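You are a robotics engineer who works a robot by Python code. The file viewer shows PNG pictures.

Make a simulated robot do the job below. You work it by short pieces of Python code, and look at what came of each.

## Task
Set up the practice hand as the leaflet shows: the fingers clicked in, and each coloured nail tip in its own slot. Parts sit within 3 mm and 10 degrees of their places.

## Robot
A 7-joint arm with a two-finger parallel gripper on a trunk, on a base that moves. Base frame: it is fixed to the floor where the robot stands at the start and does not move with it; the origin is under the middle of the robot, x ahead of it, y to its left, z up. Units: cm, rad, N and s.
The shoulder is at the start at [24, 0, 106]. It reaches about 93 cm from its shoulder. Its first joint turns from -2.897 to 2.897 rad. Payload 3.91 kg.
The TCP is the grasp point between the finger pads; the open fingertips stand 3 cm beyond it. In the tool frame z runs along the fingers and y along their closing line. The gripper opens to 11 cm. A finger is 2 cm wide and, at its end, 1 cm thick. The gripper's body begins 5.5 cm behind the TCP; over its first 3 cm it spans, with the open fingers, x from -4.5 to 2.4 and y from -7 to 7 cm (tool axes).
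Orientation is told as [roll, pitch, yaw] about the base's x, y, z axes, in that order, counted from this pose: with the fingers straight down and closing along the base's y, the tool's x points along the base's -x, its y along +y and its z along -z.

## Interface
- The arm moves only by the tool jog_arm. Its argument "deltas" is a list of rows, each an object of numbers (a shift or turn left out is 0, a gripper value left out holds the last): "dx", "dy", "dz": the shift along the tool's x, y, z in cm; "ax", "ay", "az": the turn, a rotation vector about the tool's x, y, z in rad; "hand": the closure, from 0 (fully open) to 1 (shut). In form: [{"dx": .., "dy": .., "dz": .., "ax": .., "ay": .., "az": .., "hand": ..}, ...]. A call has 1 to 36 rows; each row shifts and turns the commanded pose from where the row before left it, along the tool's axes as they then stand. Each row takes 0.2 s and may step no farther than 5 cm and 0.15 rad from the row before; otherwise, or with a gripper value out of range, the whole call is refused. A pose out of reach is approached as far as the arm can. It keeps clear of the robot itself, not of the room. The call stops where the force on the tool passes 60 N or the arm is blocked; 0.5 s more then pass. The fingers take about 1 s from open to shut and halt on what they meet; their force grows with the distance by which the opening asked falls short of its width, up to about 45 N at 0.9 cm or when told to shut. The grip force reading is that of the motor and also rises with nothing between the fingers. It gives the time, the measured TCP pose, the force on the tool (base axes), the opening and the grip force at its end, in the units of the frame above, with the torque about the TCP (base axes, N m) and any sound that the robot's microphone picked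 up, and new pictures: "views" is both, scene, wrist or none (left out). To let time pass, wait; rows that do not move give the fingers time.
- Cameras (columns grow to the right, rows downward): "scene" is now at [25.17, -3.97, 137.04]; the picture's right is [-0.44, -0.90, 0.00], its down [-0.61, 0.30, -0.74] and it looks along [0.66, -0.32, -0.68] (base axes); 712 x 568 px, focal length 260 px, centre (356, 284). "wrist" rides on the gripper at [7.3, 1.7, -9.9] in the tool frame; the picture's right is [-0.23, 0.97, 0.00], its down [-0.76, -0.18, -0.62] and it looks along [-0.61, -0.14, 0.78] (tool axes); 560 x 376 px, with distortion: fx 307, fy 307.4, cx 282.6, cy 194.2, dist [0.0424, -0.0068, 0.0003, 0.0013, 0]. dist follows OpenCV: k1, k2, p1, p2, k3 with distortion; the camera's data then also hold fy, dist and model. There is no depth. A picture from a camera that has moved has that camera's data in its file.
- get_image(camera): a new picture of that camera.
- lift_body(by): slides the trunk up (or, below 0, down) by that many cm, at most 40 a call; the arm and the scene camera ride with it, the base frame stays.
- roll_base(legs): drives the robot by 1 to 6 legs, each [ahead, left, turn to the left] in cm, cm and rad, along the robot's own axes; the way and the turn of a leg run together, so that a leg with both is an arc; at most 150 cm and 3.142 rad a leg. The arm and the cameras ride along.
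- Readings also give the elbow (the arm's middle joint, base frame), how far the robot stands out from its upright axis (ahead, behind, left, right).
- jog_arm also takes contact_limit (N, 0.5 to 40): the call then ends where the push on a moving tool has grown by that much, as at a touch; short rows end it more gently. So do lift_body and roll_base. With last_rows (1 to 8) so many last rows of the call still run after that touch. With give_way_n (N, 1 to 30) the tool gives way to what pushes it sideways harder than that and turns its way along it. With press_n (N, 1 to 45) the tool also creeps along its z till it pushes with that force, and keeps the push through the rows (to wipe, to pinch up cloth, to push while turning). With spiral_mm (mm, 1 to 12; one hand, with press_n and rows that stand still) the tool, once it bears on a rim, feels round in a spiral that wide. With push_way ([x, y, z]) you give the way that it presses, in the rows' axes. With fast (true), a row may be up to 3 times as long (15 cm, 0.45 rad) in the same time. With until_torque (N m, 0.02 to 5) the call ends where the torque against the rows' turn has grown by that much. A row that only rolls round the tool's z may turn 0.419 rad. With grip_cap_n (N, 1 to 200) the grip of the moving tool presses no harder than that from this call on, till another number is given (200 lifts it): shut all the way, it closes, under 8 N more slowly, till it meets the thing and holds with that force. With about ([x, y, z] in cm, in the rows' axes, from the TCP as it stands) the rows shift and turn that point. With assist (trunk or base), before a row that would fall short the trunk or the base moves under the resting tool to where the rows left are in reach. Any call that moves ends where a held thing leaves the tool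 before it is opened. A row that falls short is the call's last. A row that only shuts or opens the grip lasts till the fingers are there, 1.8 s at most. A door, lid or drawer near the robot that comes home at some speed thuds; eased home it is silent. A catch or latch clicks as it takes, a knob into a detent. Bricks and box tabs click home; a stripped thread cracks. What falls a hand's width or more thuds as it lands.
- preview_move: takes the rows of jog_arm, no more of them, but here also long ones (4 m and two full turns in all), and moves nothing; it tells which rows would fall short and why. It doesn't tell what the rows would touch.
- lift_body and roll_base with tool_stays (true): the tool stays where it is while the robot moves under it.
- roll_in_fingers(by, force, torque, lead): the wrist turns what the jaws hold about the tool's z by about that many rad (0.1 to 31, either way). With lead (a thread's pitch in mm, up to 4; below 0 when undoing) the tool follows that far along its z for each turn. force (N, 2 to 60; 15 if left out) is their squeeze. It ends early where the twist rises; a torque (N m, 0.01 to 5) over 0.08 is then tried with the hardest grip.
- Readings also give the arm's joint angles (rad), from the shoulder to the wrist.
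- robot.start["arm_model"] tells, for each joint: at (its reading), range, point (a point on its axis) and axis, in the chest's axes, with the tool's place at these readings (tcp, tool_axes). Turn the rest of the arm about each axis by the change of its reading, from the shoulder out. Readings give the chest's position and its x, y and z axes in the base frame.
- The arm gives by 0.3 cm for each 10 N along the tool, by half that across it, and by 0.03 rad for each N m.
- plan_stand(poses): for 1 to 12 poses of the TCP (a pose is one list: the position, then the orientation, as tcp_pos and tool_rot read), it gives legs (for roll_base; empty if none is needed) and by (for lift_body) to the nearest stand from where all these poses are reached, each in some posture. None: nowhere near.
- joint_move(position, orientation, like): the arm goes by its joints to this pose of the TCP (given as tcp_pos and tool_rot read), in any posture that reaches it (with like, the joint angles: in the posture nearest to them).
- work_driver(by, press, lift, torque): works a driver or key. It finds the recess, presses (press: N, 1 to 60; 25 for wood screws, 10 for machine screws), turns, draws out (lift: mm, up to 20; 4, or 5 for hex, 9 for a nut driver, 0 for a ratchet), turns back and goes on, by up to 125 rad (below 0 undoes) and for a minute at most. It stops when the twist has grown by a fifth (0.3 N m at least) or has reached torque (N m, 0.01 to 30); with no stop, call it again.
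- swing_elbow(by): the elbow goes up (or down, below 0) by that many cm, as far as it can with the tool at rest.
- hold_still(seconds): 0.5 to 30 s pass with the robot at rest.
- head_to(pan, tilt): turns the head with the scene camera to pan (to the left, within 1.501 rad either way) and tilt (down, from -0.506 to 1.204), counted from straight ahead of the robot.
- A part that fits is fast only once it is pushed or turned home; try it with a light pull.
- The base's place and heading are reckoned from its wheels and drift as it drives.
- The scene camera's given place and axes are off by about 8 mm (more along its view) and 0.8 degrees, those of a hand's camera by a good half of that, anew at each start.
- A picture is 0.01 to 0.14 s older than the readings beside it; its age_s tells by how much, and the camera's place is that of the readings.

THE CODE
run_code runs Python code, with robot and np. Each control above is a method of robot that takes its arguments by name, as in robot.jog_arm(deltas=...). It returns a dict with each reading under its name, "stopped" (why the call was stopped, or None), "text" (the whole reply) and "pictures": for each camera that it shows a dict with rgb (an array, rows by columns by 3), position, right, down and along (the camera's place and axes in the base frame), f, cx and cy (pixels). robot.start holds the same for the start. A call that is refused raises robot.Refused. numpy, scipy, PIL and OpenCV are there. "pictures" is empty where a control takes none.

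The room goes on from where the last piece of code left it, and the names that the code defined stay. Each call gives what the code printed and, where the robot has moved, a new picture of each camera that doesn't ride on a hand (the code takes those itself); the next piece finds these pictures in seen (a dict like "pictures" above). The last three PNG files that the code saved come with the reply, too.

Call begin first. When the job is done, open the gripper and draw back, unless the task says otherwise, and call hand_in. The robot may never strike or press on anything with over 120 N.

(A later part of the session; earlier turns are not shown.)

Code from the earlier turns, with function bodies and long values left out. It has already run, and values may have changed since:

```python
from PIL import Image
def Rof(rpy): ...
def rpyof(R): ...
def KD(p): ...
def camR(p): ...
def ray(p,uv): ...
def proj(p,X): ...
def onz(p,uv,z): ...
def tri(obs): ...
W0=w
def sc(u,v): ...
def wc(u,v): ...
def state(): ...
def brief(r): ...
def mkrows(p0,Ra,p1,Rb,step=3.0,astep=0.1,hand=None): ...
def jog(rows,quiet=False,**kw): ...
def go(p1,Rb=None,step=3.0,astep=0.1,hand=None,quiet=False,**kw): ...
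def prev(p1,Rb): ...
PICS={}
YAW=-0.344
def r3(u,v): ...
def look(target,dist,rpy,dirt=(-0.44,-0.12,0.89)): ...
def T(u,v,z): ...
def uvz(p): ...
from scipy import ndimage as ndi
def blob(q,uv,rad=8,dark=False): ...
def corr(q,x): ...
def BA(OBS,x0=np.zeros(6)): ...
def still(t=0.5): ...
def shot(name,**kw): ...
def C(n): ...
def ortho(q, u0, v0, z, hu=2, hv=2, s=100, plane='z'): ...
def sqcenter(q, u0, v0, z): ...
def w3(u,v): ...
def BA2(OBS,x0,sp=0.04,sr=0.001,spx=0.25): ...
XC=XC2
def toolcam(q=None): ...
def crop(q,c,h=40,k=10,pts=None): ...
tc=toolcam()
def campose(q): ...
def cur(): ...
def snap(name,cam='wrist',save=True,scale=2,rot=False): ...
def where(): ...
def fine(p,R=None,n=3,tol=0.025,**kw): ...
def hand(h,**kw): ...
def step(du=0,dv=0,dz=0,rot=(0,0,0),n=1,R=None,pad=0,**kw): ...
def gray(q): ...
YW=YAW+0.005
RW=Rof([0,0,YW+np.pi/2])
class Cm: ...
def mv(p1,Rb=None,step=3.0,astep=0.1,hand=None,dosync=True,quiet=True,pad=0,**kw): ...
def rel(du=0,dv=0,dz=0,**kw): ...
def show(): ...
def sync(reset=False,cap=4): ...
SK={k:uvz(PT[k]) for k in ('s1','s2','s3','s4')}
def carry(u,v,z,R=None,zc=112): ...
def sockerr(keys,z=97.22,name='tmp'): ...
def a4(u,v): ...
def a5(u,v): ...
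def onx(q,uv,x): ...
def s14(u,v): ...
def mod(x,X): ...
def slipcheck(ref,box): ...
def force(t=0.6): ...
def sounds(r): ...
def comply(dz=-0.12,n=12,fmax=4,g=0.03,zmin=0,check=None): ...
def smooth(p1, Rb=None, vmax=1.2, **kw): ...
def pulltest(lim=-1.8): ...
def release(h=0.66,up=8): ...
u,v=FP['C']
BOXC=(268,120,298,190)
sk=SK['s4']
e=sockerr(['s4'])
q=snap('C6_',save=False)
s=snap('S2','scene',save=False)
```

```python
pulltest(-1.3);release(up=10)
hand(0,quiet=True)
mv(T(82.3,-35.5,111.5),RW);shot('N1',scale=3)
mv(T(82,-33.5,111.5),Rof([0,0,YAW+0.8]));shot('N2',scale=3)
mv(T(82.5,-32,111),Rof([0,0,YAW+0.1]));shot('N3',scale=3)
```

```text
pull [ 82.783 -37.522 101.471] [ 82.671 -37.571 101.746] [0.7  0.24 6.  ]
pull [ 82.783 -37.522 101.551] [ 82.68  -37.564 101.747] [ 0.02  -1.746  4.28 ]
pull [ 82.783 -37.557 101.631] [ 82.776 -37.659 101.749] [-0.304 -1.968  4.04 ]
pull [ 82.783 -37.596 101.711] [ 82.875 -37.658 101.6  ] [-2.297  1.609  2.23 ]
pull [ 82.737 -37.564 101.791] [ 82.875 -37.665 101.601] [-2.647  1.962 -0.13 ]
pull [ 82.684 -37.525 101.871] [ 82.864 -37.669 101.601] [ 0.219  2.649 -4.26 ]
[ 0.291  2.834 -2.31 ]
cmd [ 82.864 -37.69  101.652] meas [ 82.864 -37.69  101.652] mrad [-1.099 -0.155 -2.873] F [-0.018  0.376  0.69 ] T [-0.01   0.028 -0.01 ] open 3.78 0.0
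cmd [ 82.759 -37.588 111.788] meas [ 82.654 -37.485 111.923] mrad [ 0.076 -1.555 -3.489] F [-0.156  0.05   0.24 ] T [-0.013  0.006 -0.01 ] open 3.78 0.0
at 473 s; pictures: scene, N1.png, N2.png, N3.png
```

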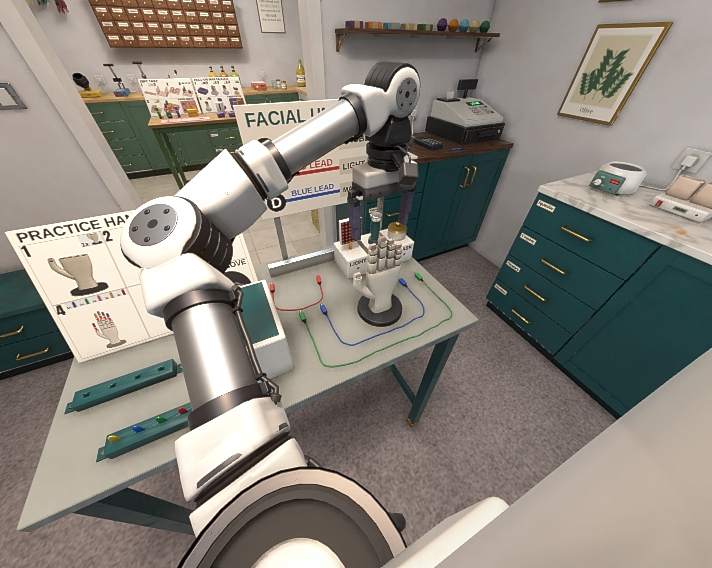

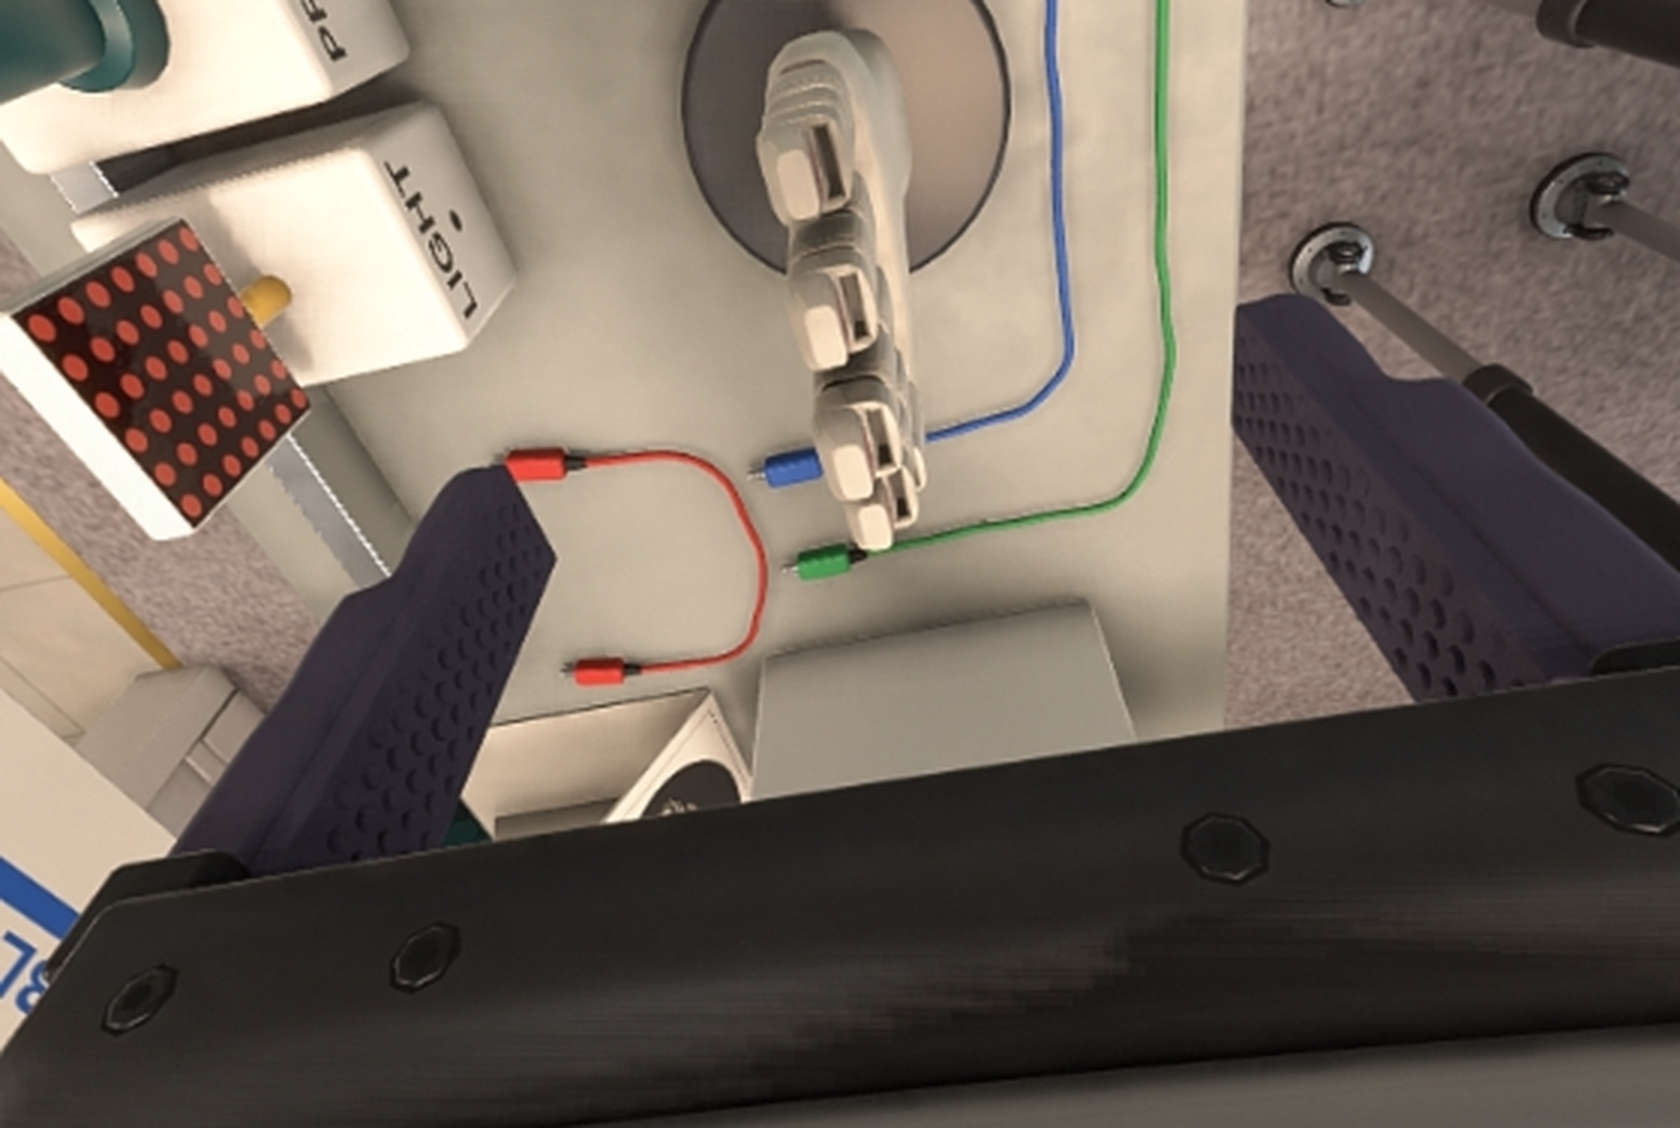

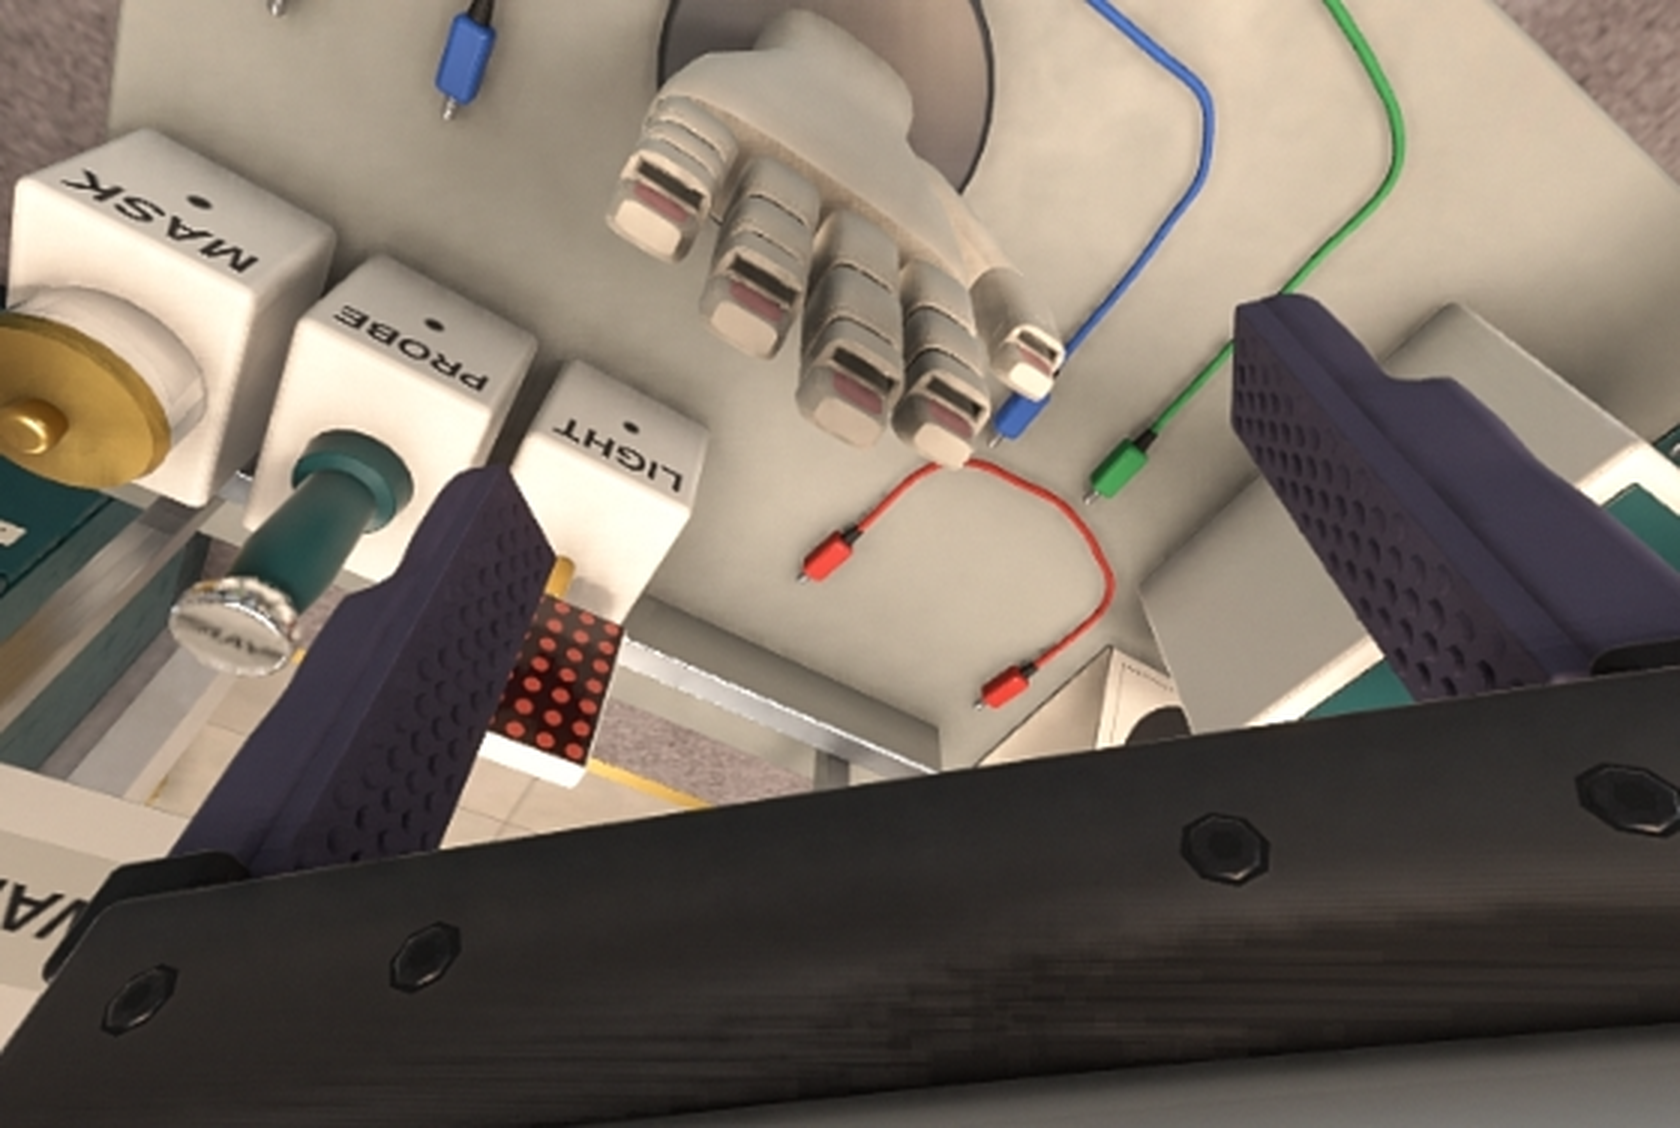

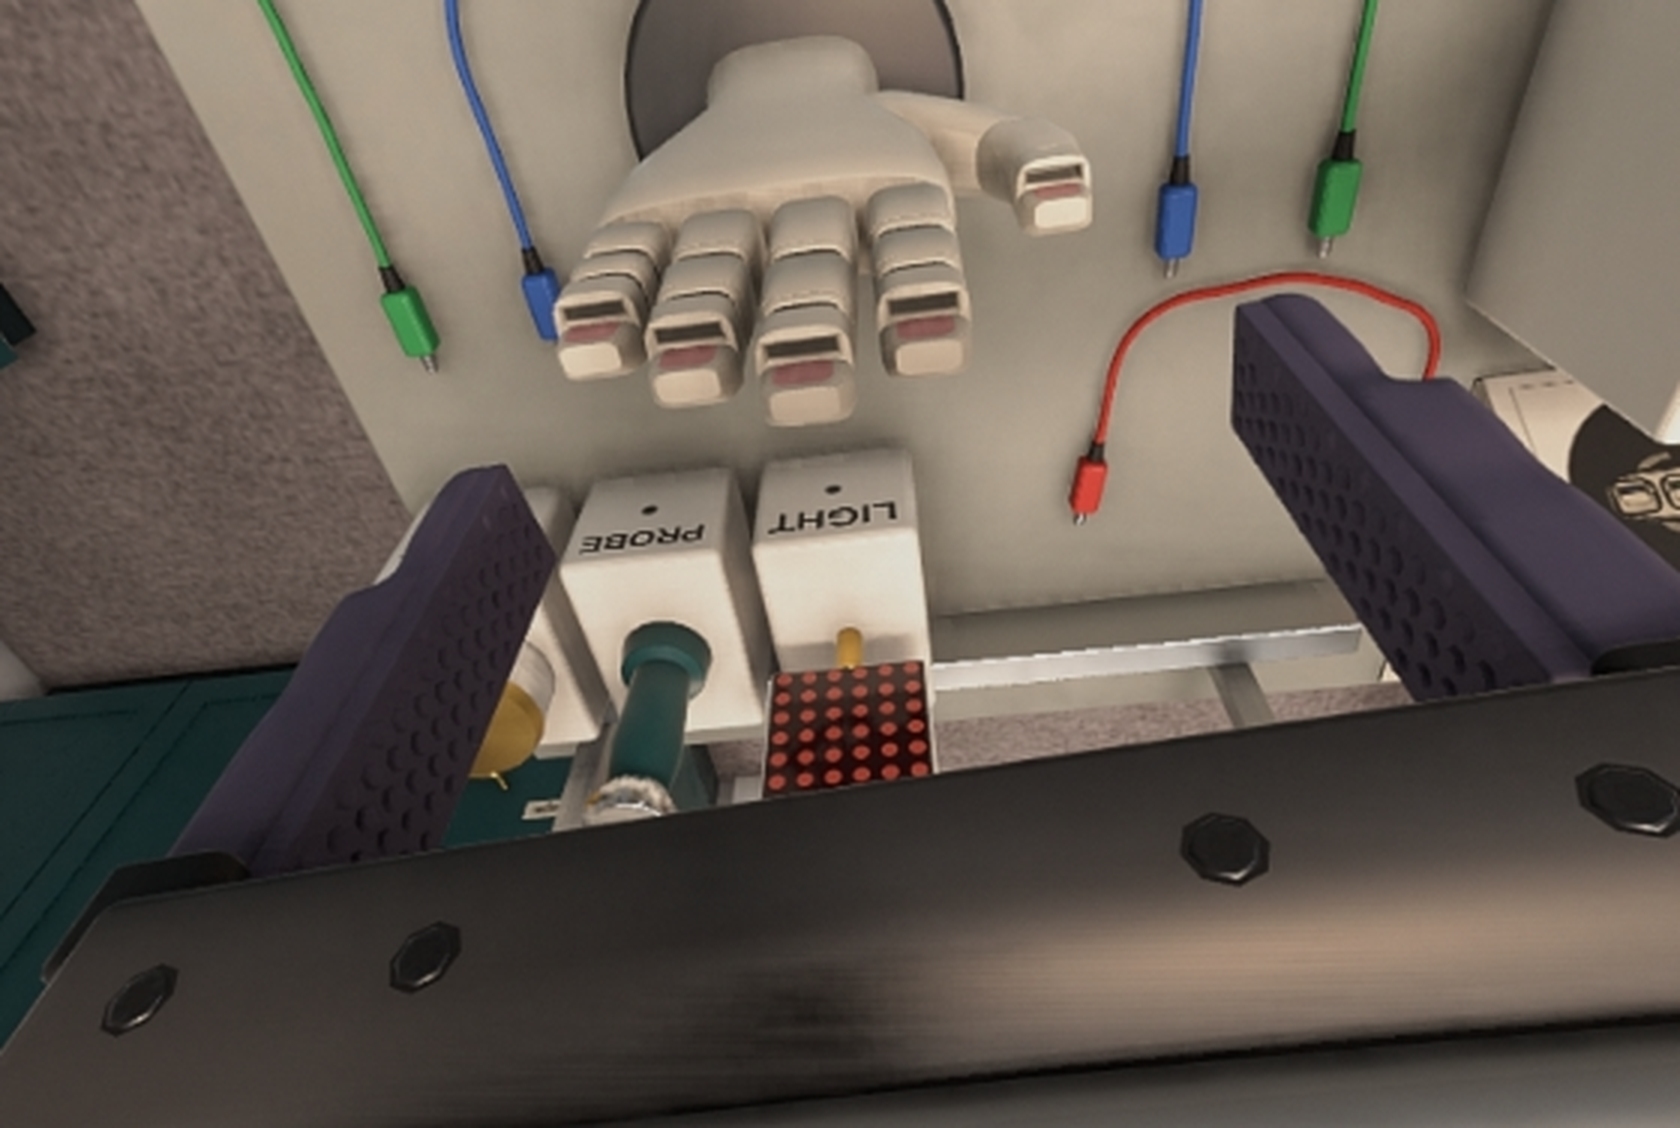

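```python
RL=Rof([0,0,YW-np.pi/2])
mv(T(82.5,-31,111),Rof([0,0,YAW-0.7]));shot('N4',scale=2)
r=mv(T(82.3,-28.5,111),RL,quiet=False);shot('N5',scale=3)
print(r['joint angles'])
```

```text
t 478.1 pos [67.35, -55.1, 110.85] rot [-0.001, -0.002, -1.696] F [1.0, 0.7, -0.1] mF None T [0.0, 0.02, -0.07] open 10.98 grip 0.1 stopped None
  >> out of reach, approached as far as the arm can: row 8 (row 8: joint 6, 7 at its end (1 is at the shoulder); short by 0.3 cm and 0.087 rad)
  >> joints allow a turn about the tool's z of: [0.0, -6.109]
[-0.246, 1.777, 1.107, 1.627, 1.314, 2.009, 3.011]
at 479 s; pictures: scene, N4.png, N5.png
```

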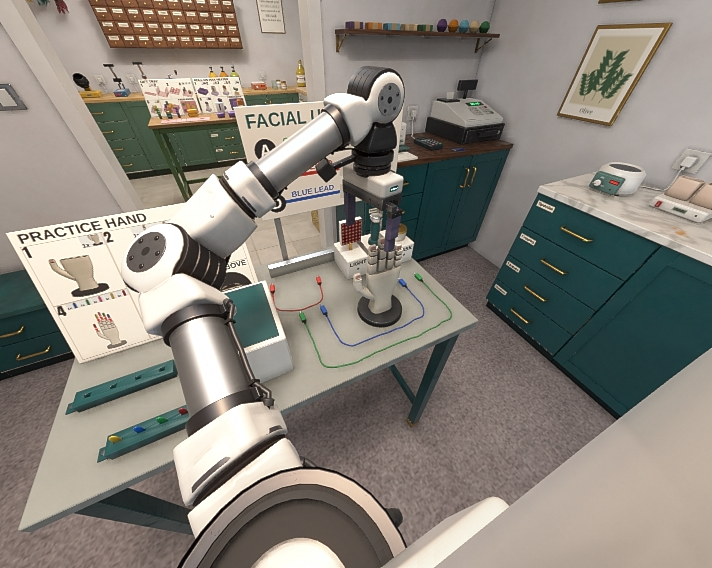

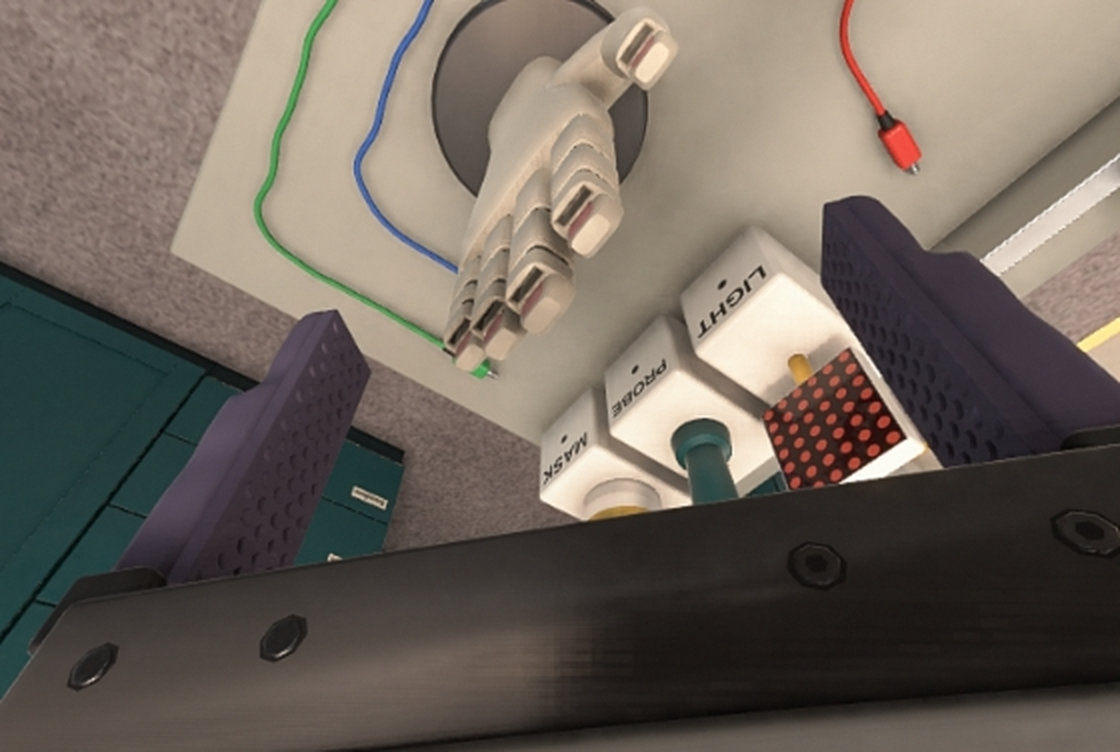

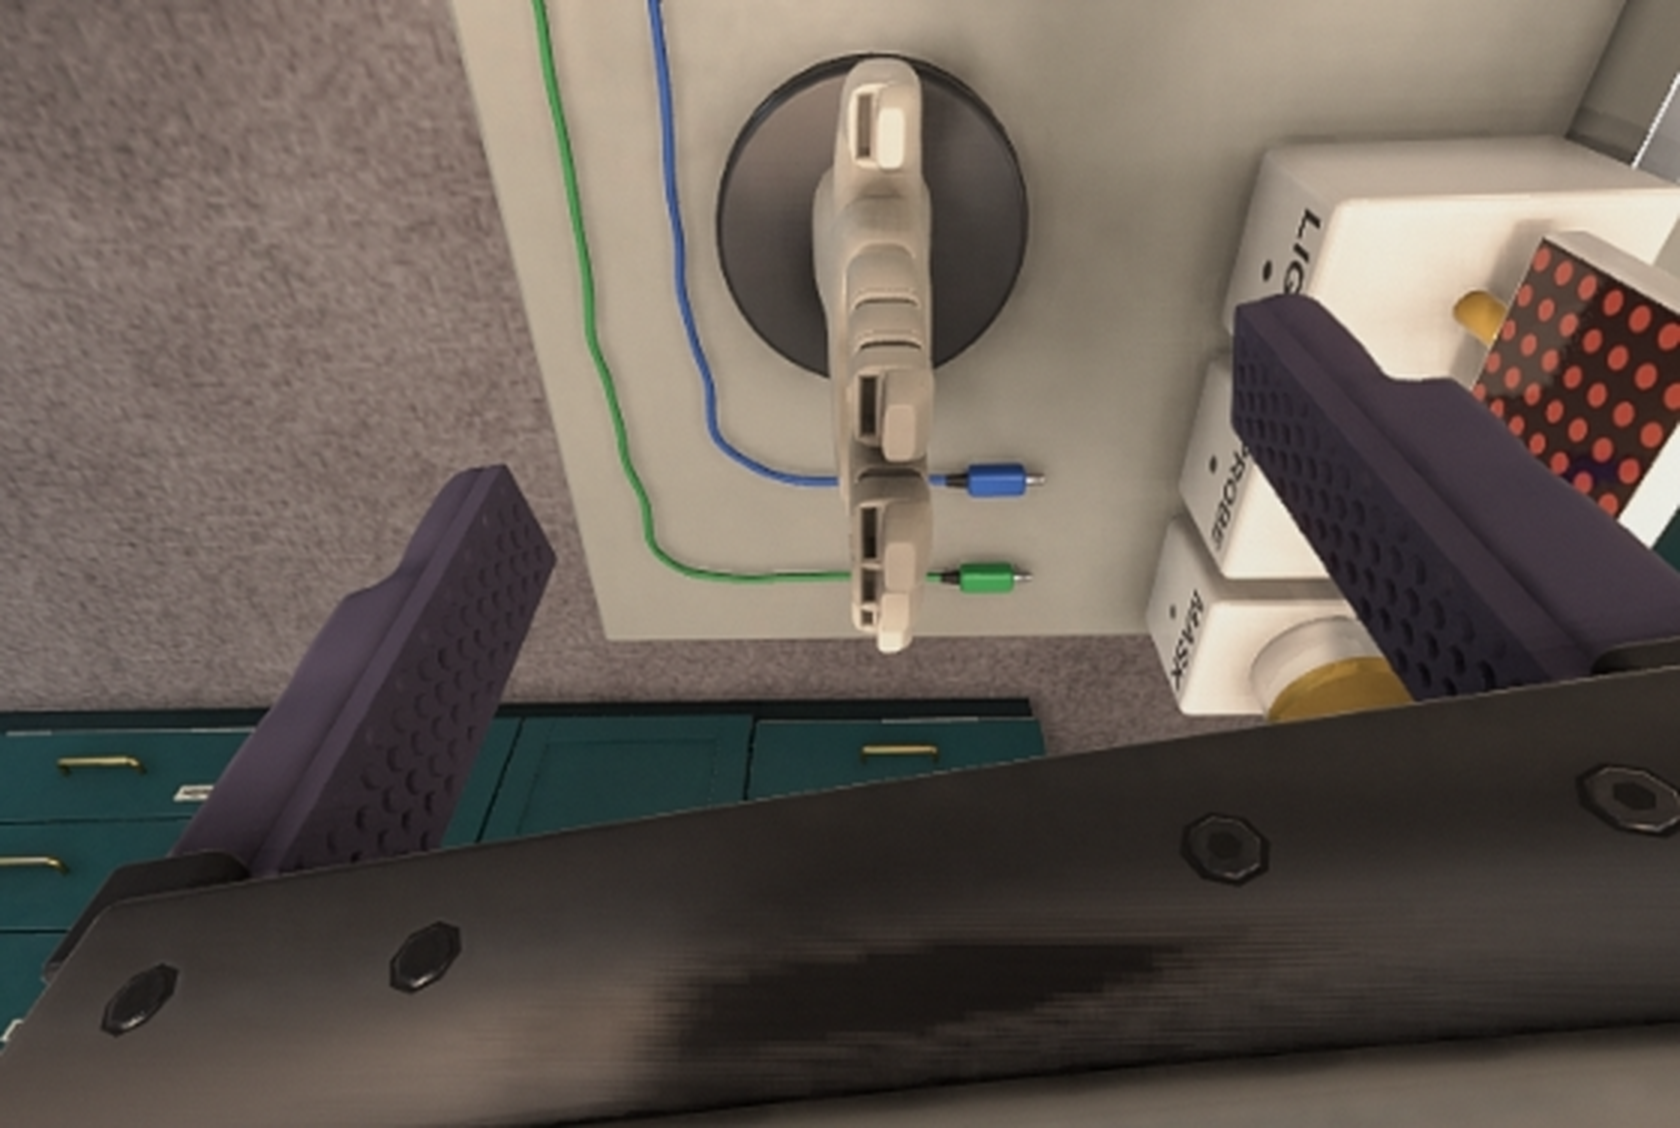

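```python
sl={'th':[('N2',w3(1036,344)),('N3',w3(1054,174)),('N4',wc(633,42)),('N5',w3(866,124)),('H6',w3(1114,355)),('H4',w3(951,621))],
'ix':[('N2',w3(952,394)),('N3',w3(924,304)),('N4',wc(573,208)),('N5',w3(869,406))],
'mi':[('N1',w3(879,438)),('N2',w3(862,370)),('N3',w3(803,347)),('N4',wc(527,286)),('N5',w3(869,533))],
'ri':[('N1',w3(855,306)),('N2',w3(763,279)),('N3',w3(690,333)),('N4',wc(487,316))],
'li':[('N1',w3(828,162)),('N2',w3(668,185)),('N3',w3(596,309)),('N4',wc(459,333))]}
SL={}
for k,o in sl.items():
    X,e=tri([(C(n),w) for n,w in o]);SL[k]=uvz(X);print(k,SL[k],e)
tips={'pink':[('C6',wc(739,91)),('C8',wc(376,128)),('C9',wc(375,338)),('C5',wc(530,66))],
'red':[('C6',wc(692,169)),('C8',wc(464,181)),('C9',wc(462,331)),('C5',wc(554,170))],
'green':[('C8',wc(546,229)),('C9',wc(550,320)),('P4',w3(1520,72)),('C5',wc(576,252))],
'blue':[('C8',wc(618,270)),('C9',wc(639,309)),('P4',w3(1475,277)),('C5',wc(593,324))],
'yellow':[('C8',wc(685,309)),('C9',wc(733,298)),('P4',w3(1445,426)),('P3',w3(1660,615)),('C5',wc(608,386))]}
for k,o in tips.items():
    X,e=tri([(C(n),w) for n,w in o]);print(k,uvz(X),e)
# box top-left-front corner, from pictures
print('box',uvz(tri([(C('L2'),r3(1385,905)),(C('F1'),r3(1540,335))])[0]))
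for uv in [(575,402),(413,395)]:
    o,d=ray(corr(W0,XC),wc(*uv))
    print([uvz(o+d*(z-o[2])/d[2]) for z in (95,96,97,98)])
print([uvz(onz(C('C9'),wc(*uv),82.4)) for uv in [(262,322),(52,346)]],[uvz(onz(C('C9'),wc(135,525),z)) for z in (95,96,97,98)])
```

```text
th [ 82.319 -27.154  96.799] [0.063 0.085 0.159 0.049 0.102 0.029]
ix [ 82.347 -30.855 103.71 ] [0.032 0.048 0.029 0.028]
mi [ 82.338 -33.104 105.099] [0.047 0.075 0.026 0.029 0.041]
ri [ 82.314 -35.411 103.847] [0.032 0.066 0.035 0.055]
li [ 82.338 -37.691 102.052] [0.039 0.092 0.032 0.046]
pink [74.049 10.656 86.765] [0.294 0.108 0.416 0.112]
red [74.026 14.163 86.911] [0.148 0.109 0.252 0.141]
green [73.869 17.595 87.033] [0.144 0.062 0.177 0.148]
blue [73.875 21.198 86.966] [0.075 0.1   0.038 0.163]
yellow [73.891 24.821 86.816] [0.073 0.028 0.118 0.154 0.219]
box [94.235  2.664 94.203]
[array([73.826,  2.974, 95.   ]), array([72.999,  2.858, 96.   ]), array([72.173,  2.741, 97.   ]), array([71.346,  2.624, 98.   ])]
[array([74.444, -7.495, 95.   ]), array([73.597, -7.272, 96.   ]), array([72.75 , -7.048, 97.   ]), array([71.904, -6.825, 98.   ])]
[array([75.088,  3.17 , 82.4  ]), array([75.183, -7.507, 82.4  ])] [array([74.809,  4.134, 95.   ]), array([73.715,  5.349, 96.   ]), array([72.621,  6.565, 97.   ]), array([71.527,  7.78 , 98.   ])]
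at 479 s; pictures: none, as the robot has not moved
```

```python
mv(T(82,-28,113),Rof([0,0,YAW]))
mv(T(72,20,106),Rof([0,0,YAW+0.1]),step=4)
mv(T(70.5,19.5,92),Rof([0,-0.15,YAW+0.1]),step=2);shot('T1',scale=3)
mv(T(73,19,100),Rof([0,0,YAW+0.1]))
mv(T(73.95,18,100),RW)
mv(T(73.95,18,92),RW,step=2);shot('T2',scale=3)
```

```text
at 498 s; pictures: scene, T1.png, T2.png
```

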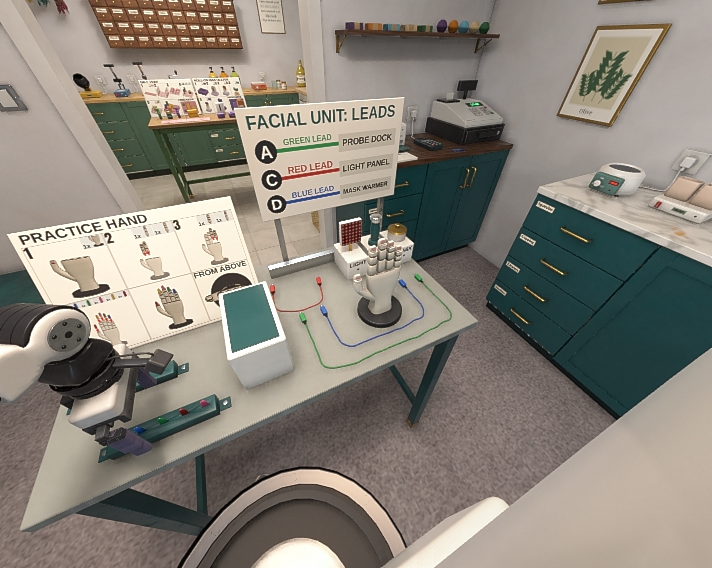

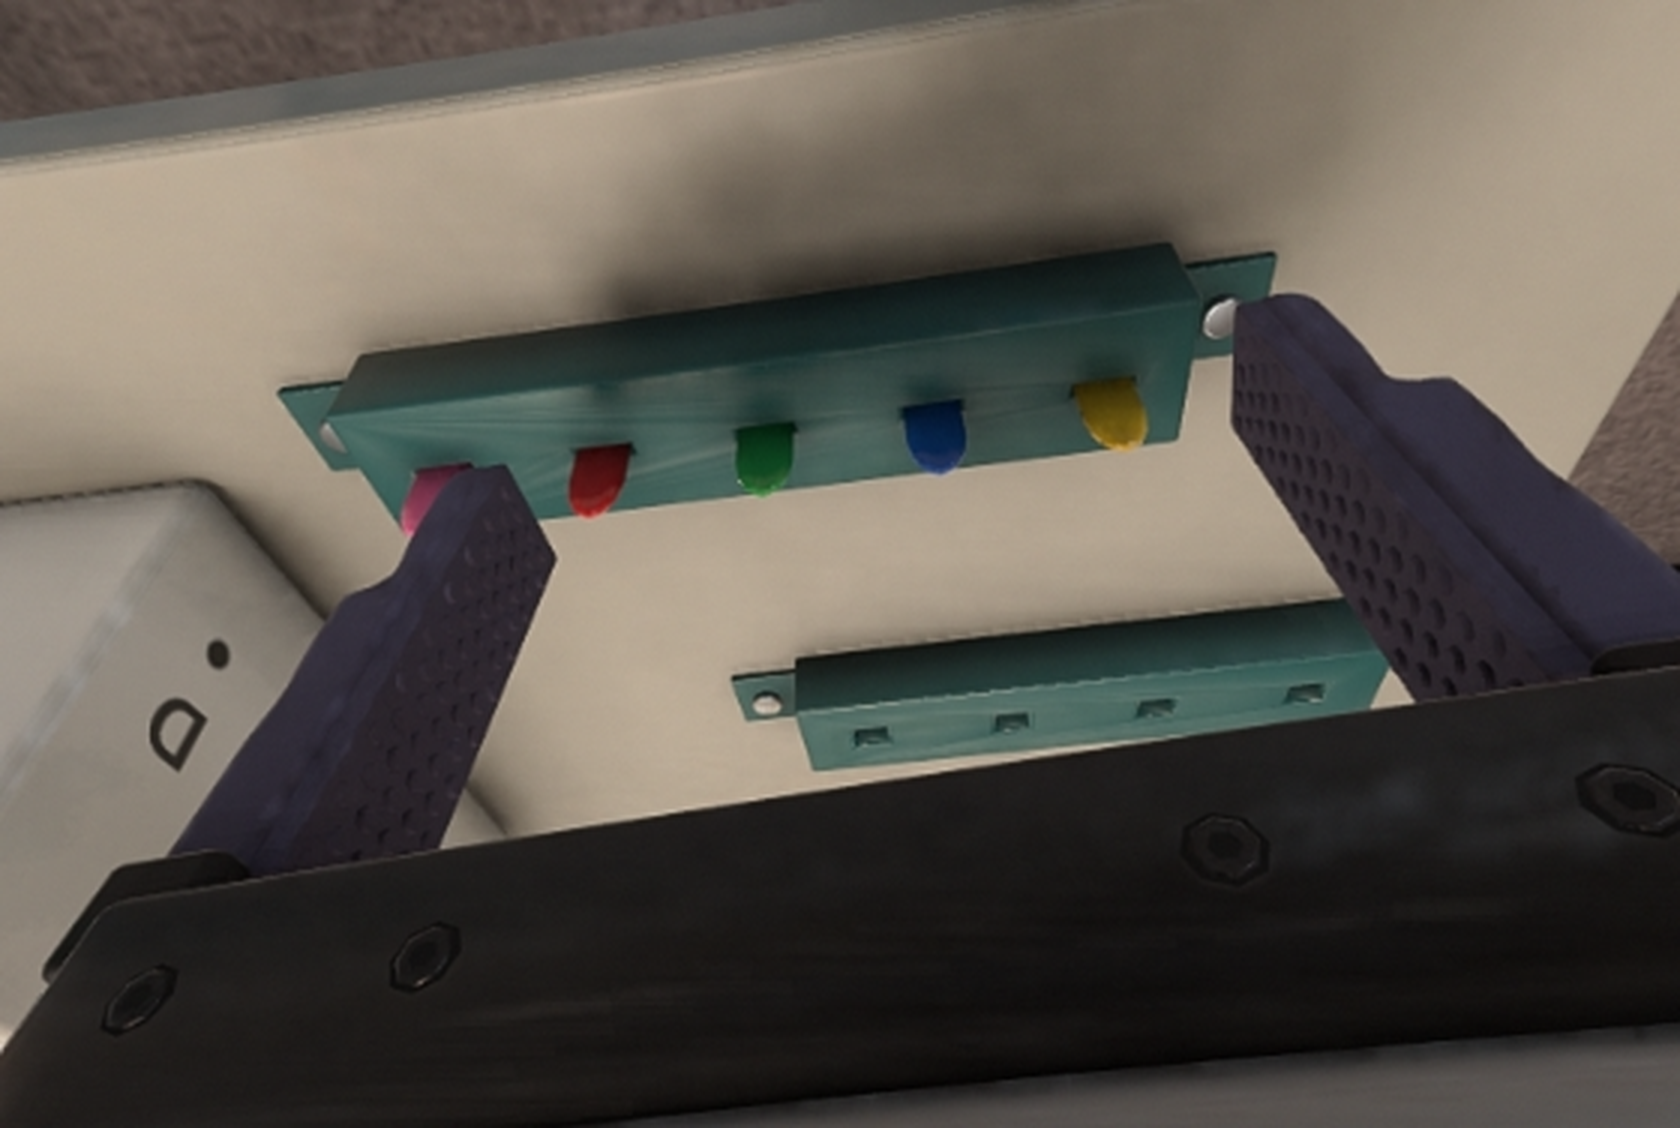

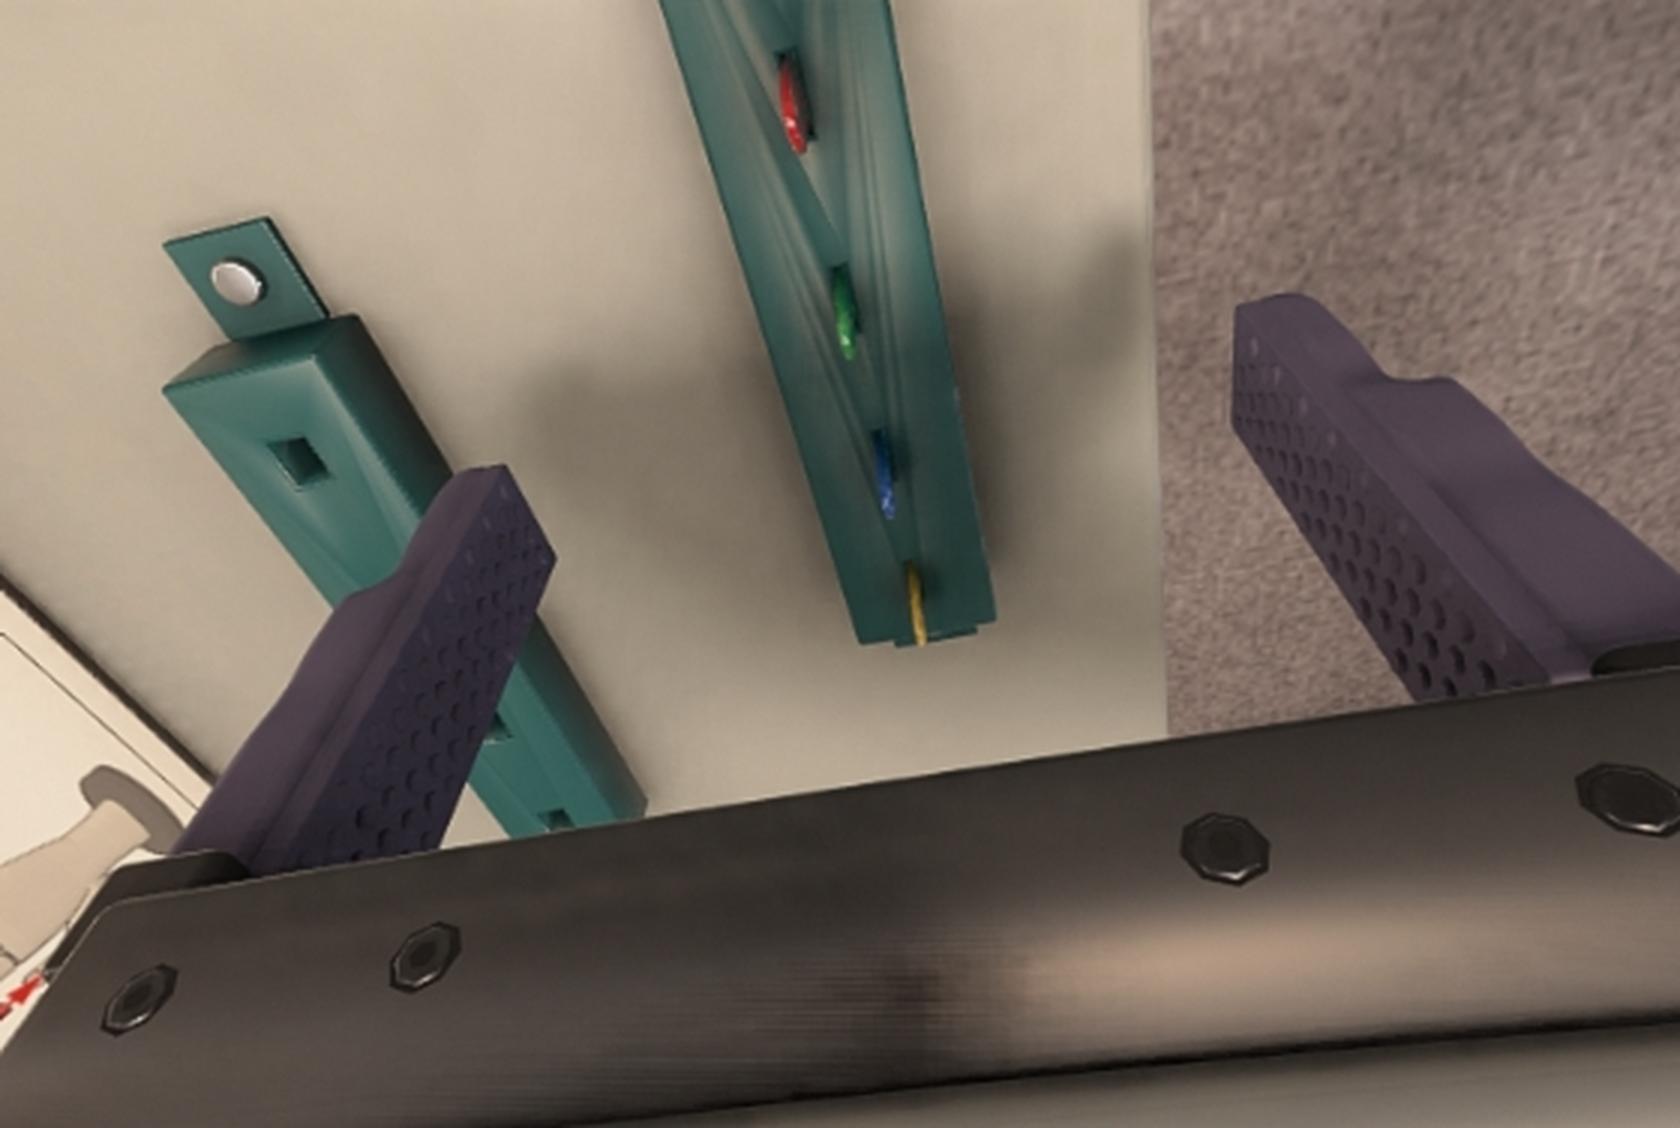

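```python
print('rack top corner',uvz(tri([(C('T1'),w3(1178,440)),(C('T2'),w3(861,643)),(C('P4'),w3(1325,449))])[0]),uvz(tri([(C('T1'),w3(1198,300)),(C('T2'),w3(996,621)),(C('P4'),w3(1469,425))])[0]))
def grid(im,s,every=1,ox=0,oy=0):
    im=im.copy();h,w=im.shape[:2]
    for x in np.arange(ox*s,w,s*every): im[::6,int(x)]=(255,255,255)
    for y in np.arange(oy*s,h,s*every): im[int(y),::6]=(255,255,255)
    return im
a=grid(ortho(C('T1'),73.95,17.5,86,2,9,85,'u'),85)
b=grid(ortho(C('C9'),73.95,17.5,86,2,9,85,'u'),85)
c=grid(ortho(C('P4'),73.95,17.5,86,2,9,85,'u'),85)
Image.fromarray(np.vstack([a,b,c])).save('o.png')
```

```text
rack top corner [75.516 26.316 84.834] [72.1   26.296 84.878]
at 498 s; pictures: o.png
```

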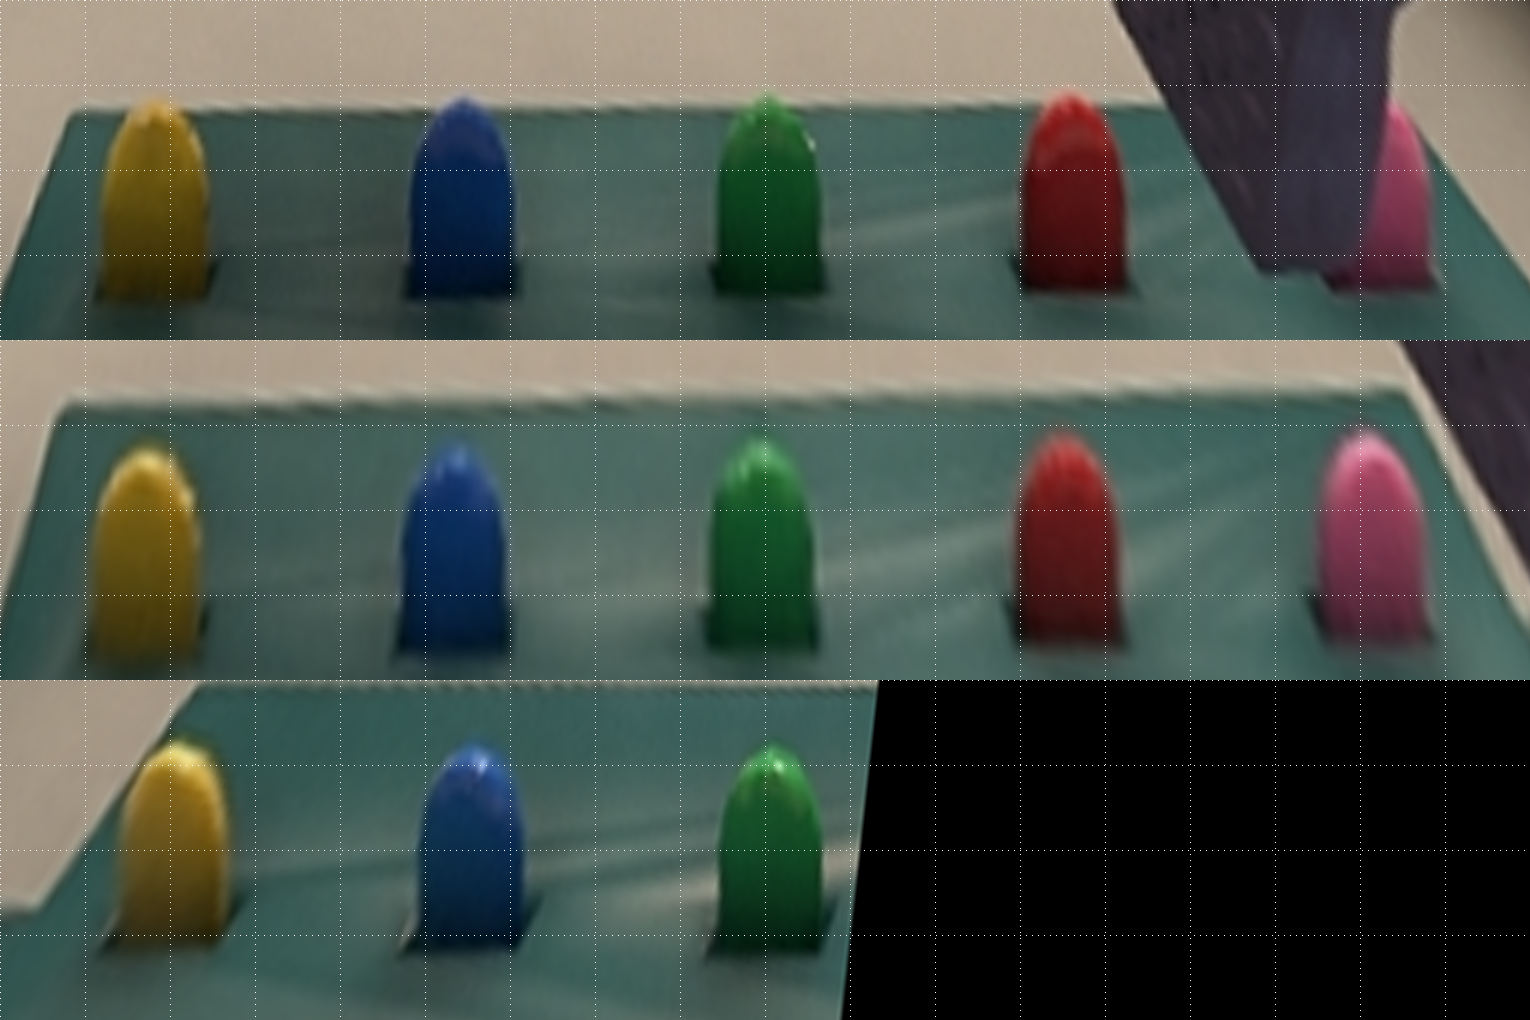

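```python
NP={'yellow':(73.85,24.68),'blue':(73.87,21.08),'green':(73.90,17.48),'red':(73.92,13.88),'pink':(73.95,10.28)}
hand(0.84,quiet=True)
def nailview(name,u,v,z=84.85):
    q=snap(name,save=False)
    return np.hstack([grid(ortho(C(name),u,v,z,2,2,200),200,0.5),crop(q,(283,130),50,8)])
u,v=NP['red']
mv(T(u,v+0.1,92),RW);mv(T(u,v+0.1,90.5),RW,step=0.5,contact_limit=4);show()
a=nailview('R1',u,v)
mv(T(u,v+0.1,89.5),RW,step=0.5,contact_limit=4);show()
b=nailview('R2',u,v)
Image.fromarray(np.vstack([a,b])).resize((1300,1300),Image.LANCZOS).save('o.png')
```

```text
cmd [73.918 13.983 90.478] meas [73.911 13.993 90.412] mrad [-0.822  1.429 -3.752] F [ 0.095  0.119 -0.06 ] T [0.006 0.013 0.   ] open 1.76 0.0
cmd [73.93  13.969 89.469] meas [73.961 13.937 89.377] mrad [ 2.82   2.222 -2.669] F [0.196 0.017 0.   ] T [-0.009 -0.003 -0.01 ] open 1.76 0.0
at 507 s; pictures: scene, o.png
```

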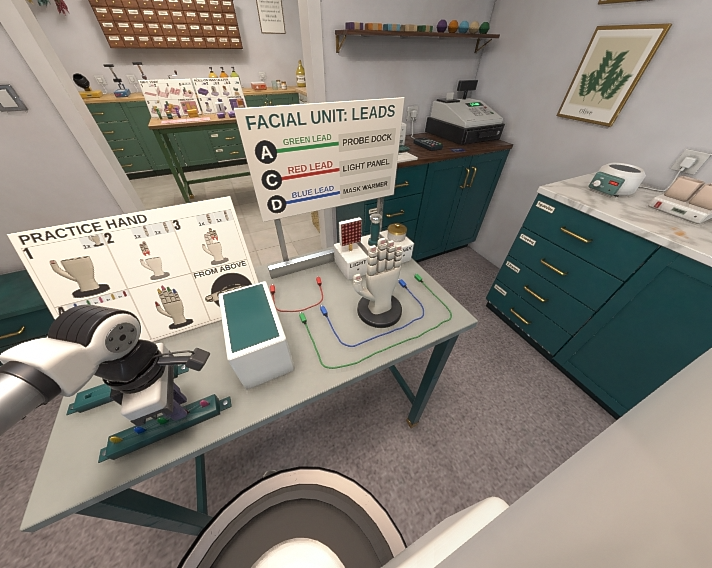

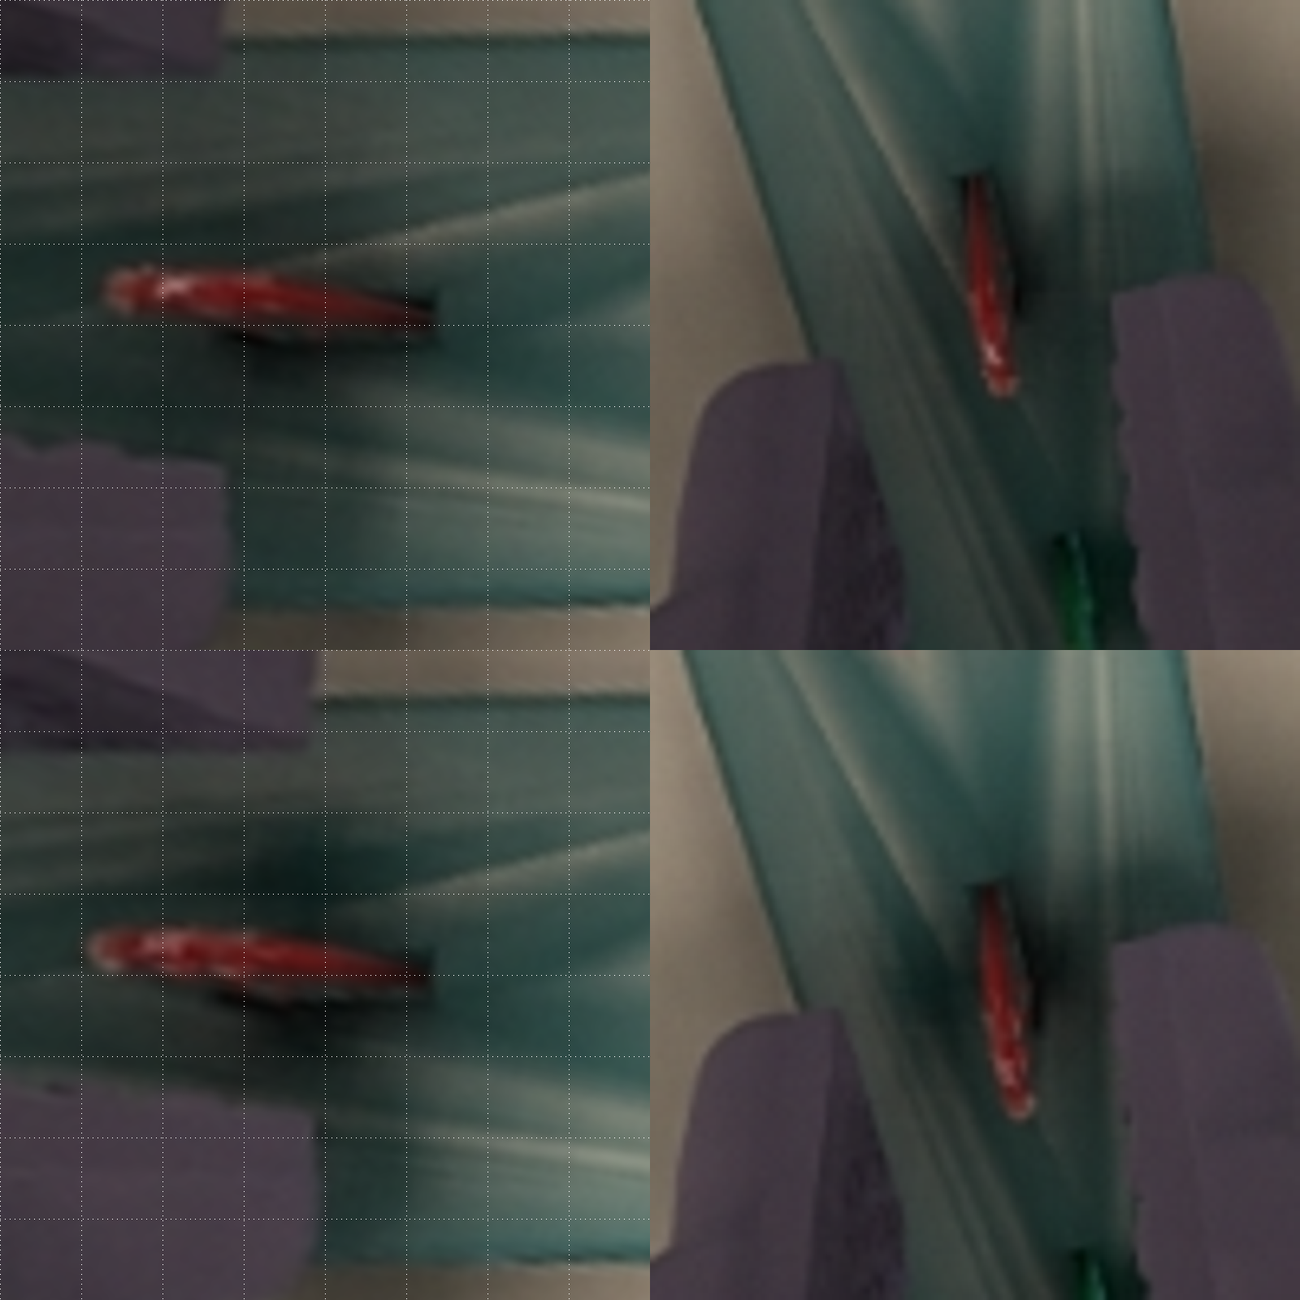

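```python
def rackerr(u,v):
    q=snap('tmp',save=False);o=ortho(C('tmp'),u,v-1.6,84.85,2.4,0.6,100).astype(float)
    g=(o[...,0]/(o[...,1]+5)).mean(1); g=ndi.gaussian_filter1d(g,2); d=np.gradient(g)
    a=np.argmin(d[:130]); b=350+np.argmax(d[350:])
    e=u-((a+b+1)/200-2.4)-uvz(q['tcp'])[0]; print('rack centre - tcp',round(e,3),'width',(b-a)/100); return e
rackerr(u,v)
mv(T(u,v+0.1,88.15),RW,step=0.4,contact_limit=4);show();e=rackerr(u,v)
if abs(e)>0.03:
    rel(du=e*0.8,dosync=False);still();e=rackerr(u,v)
a=nailview('R3',u,v)
r=jog([dict(hand=1.0),{},{},{}],grip_cap_n=12,quiet=True);sounds(r);still();show()
b=nailview('R4',u,v)
Image.fromarray(np.vstack([a,b])).resize((1300,1300),Image.LANCZOS).save('o.png')
```

```text
rack centre - tcp -0.066 width 3.48
cmd [73.95  13.959 88.144] meas [74.039 13.895 88.124] mrad [ 0.977  1.607 -4.3  ] F [ 0.055 -0.065 -0.22 ] T [ 0.003 -0.009  0.03 ] open 1.76 0.0
rack centre - tcp 0.001 width 3.49
cmd [73.95  13.959 88.144] meas [74.04  13.896 88.125] mrad [ 1.015  1.52  -4.24 ] F [-0.136 -0.123  0.16 ] T [-0.009 -0.003  0.03 ] open 0.03 44.5
at 511 s; pictures: scene, o.png
```

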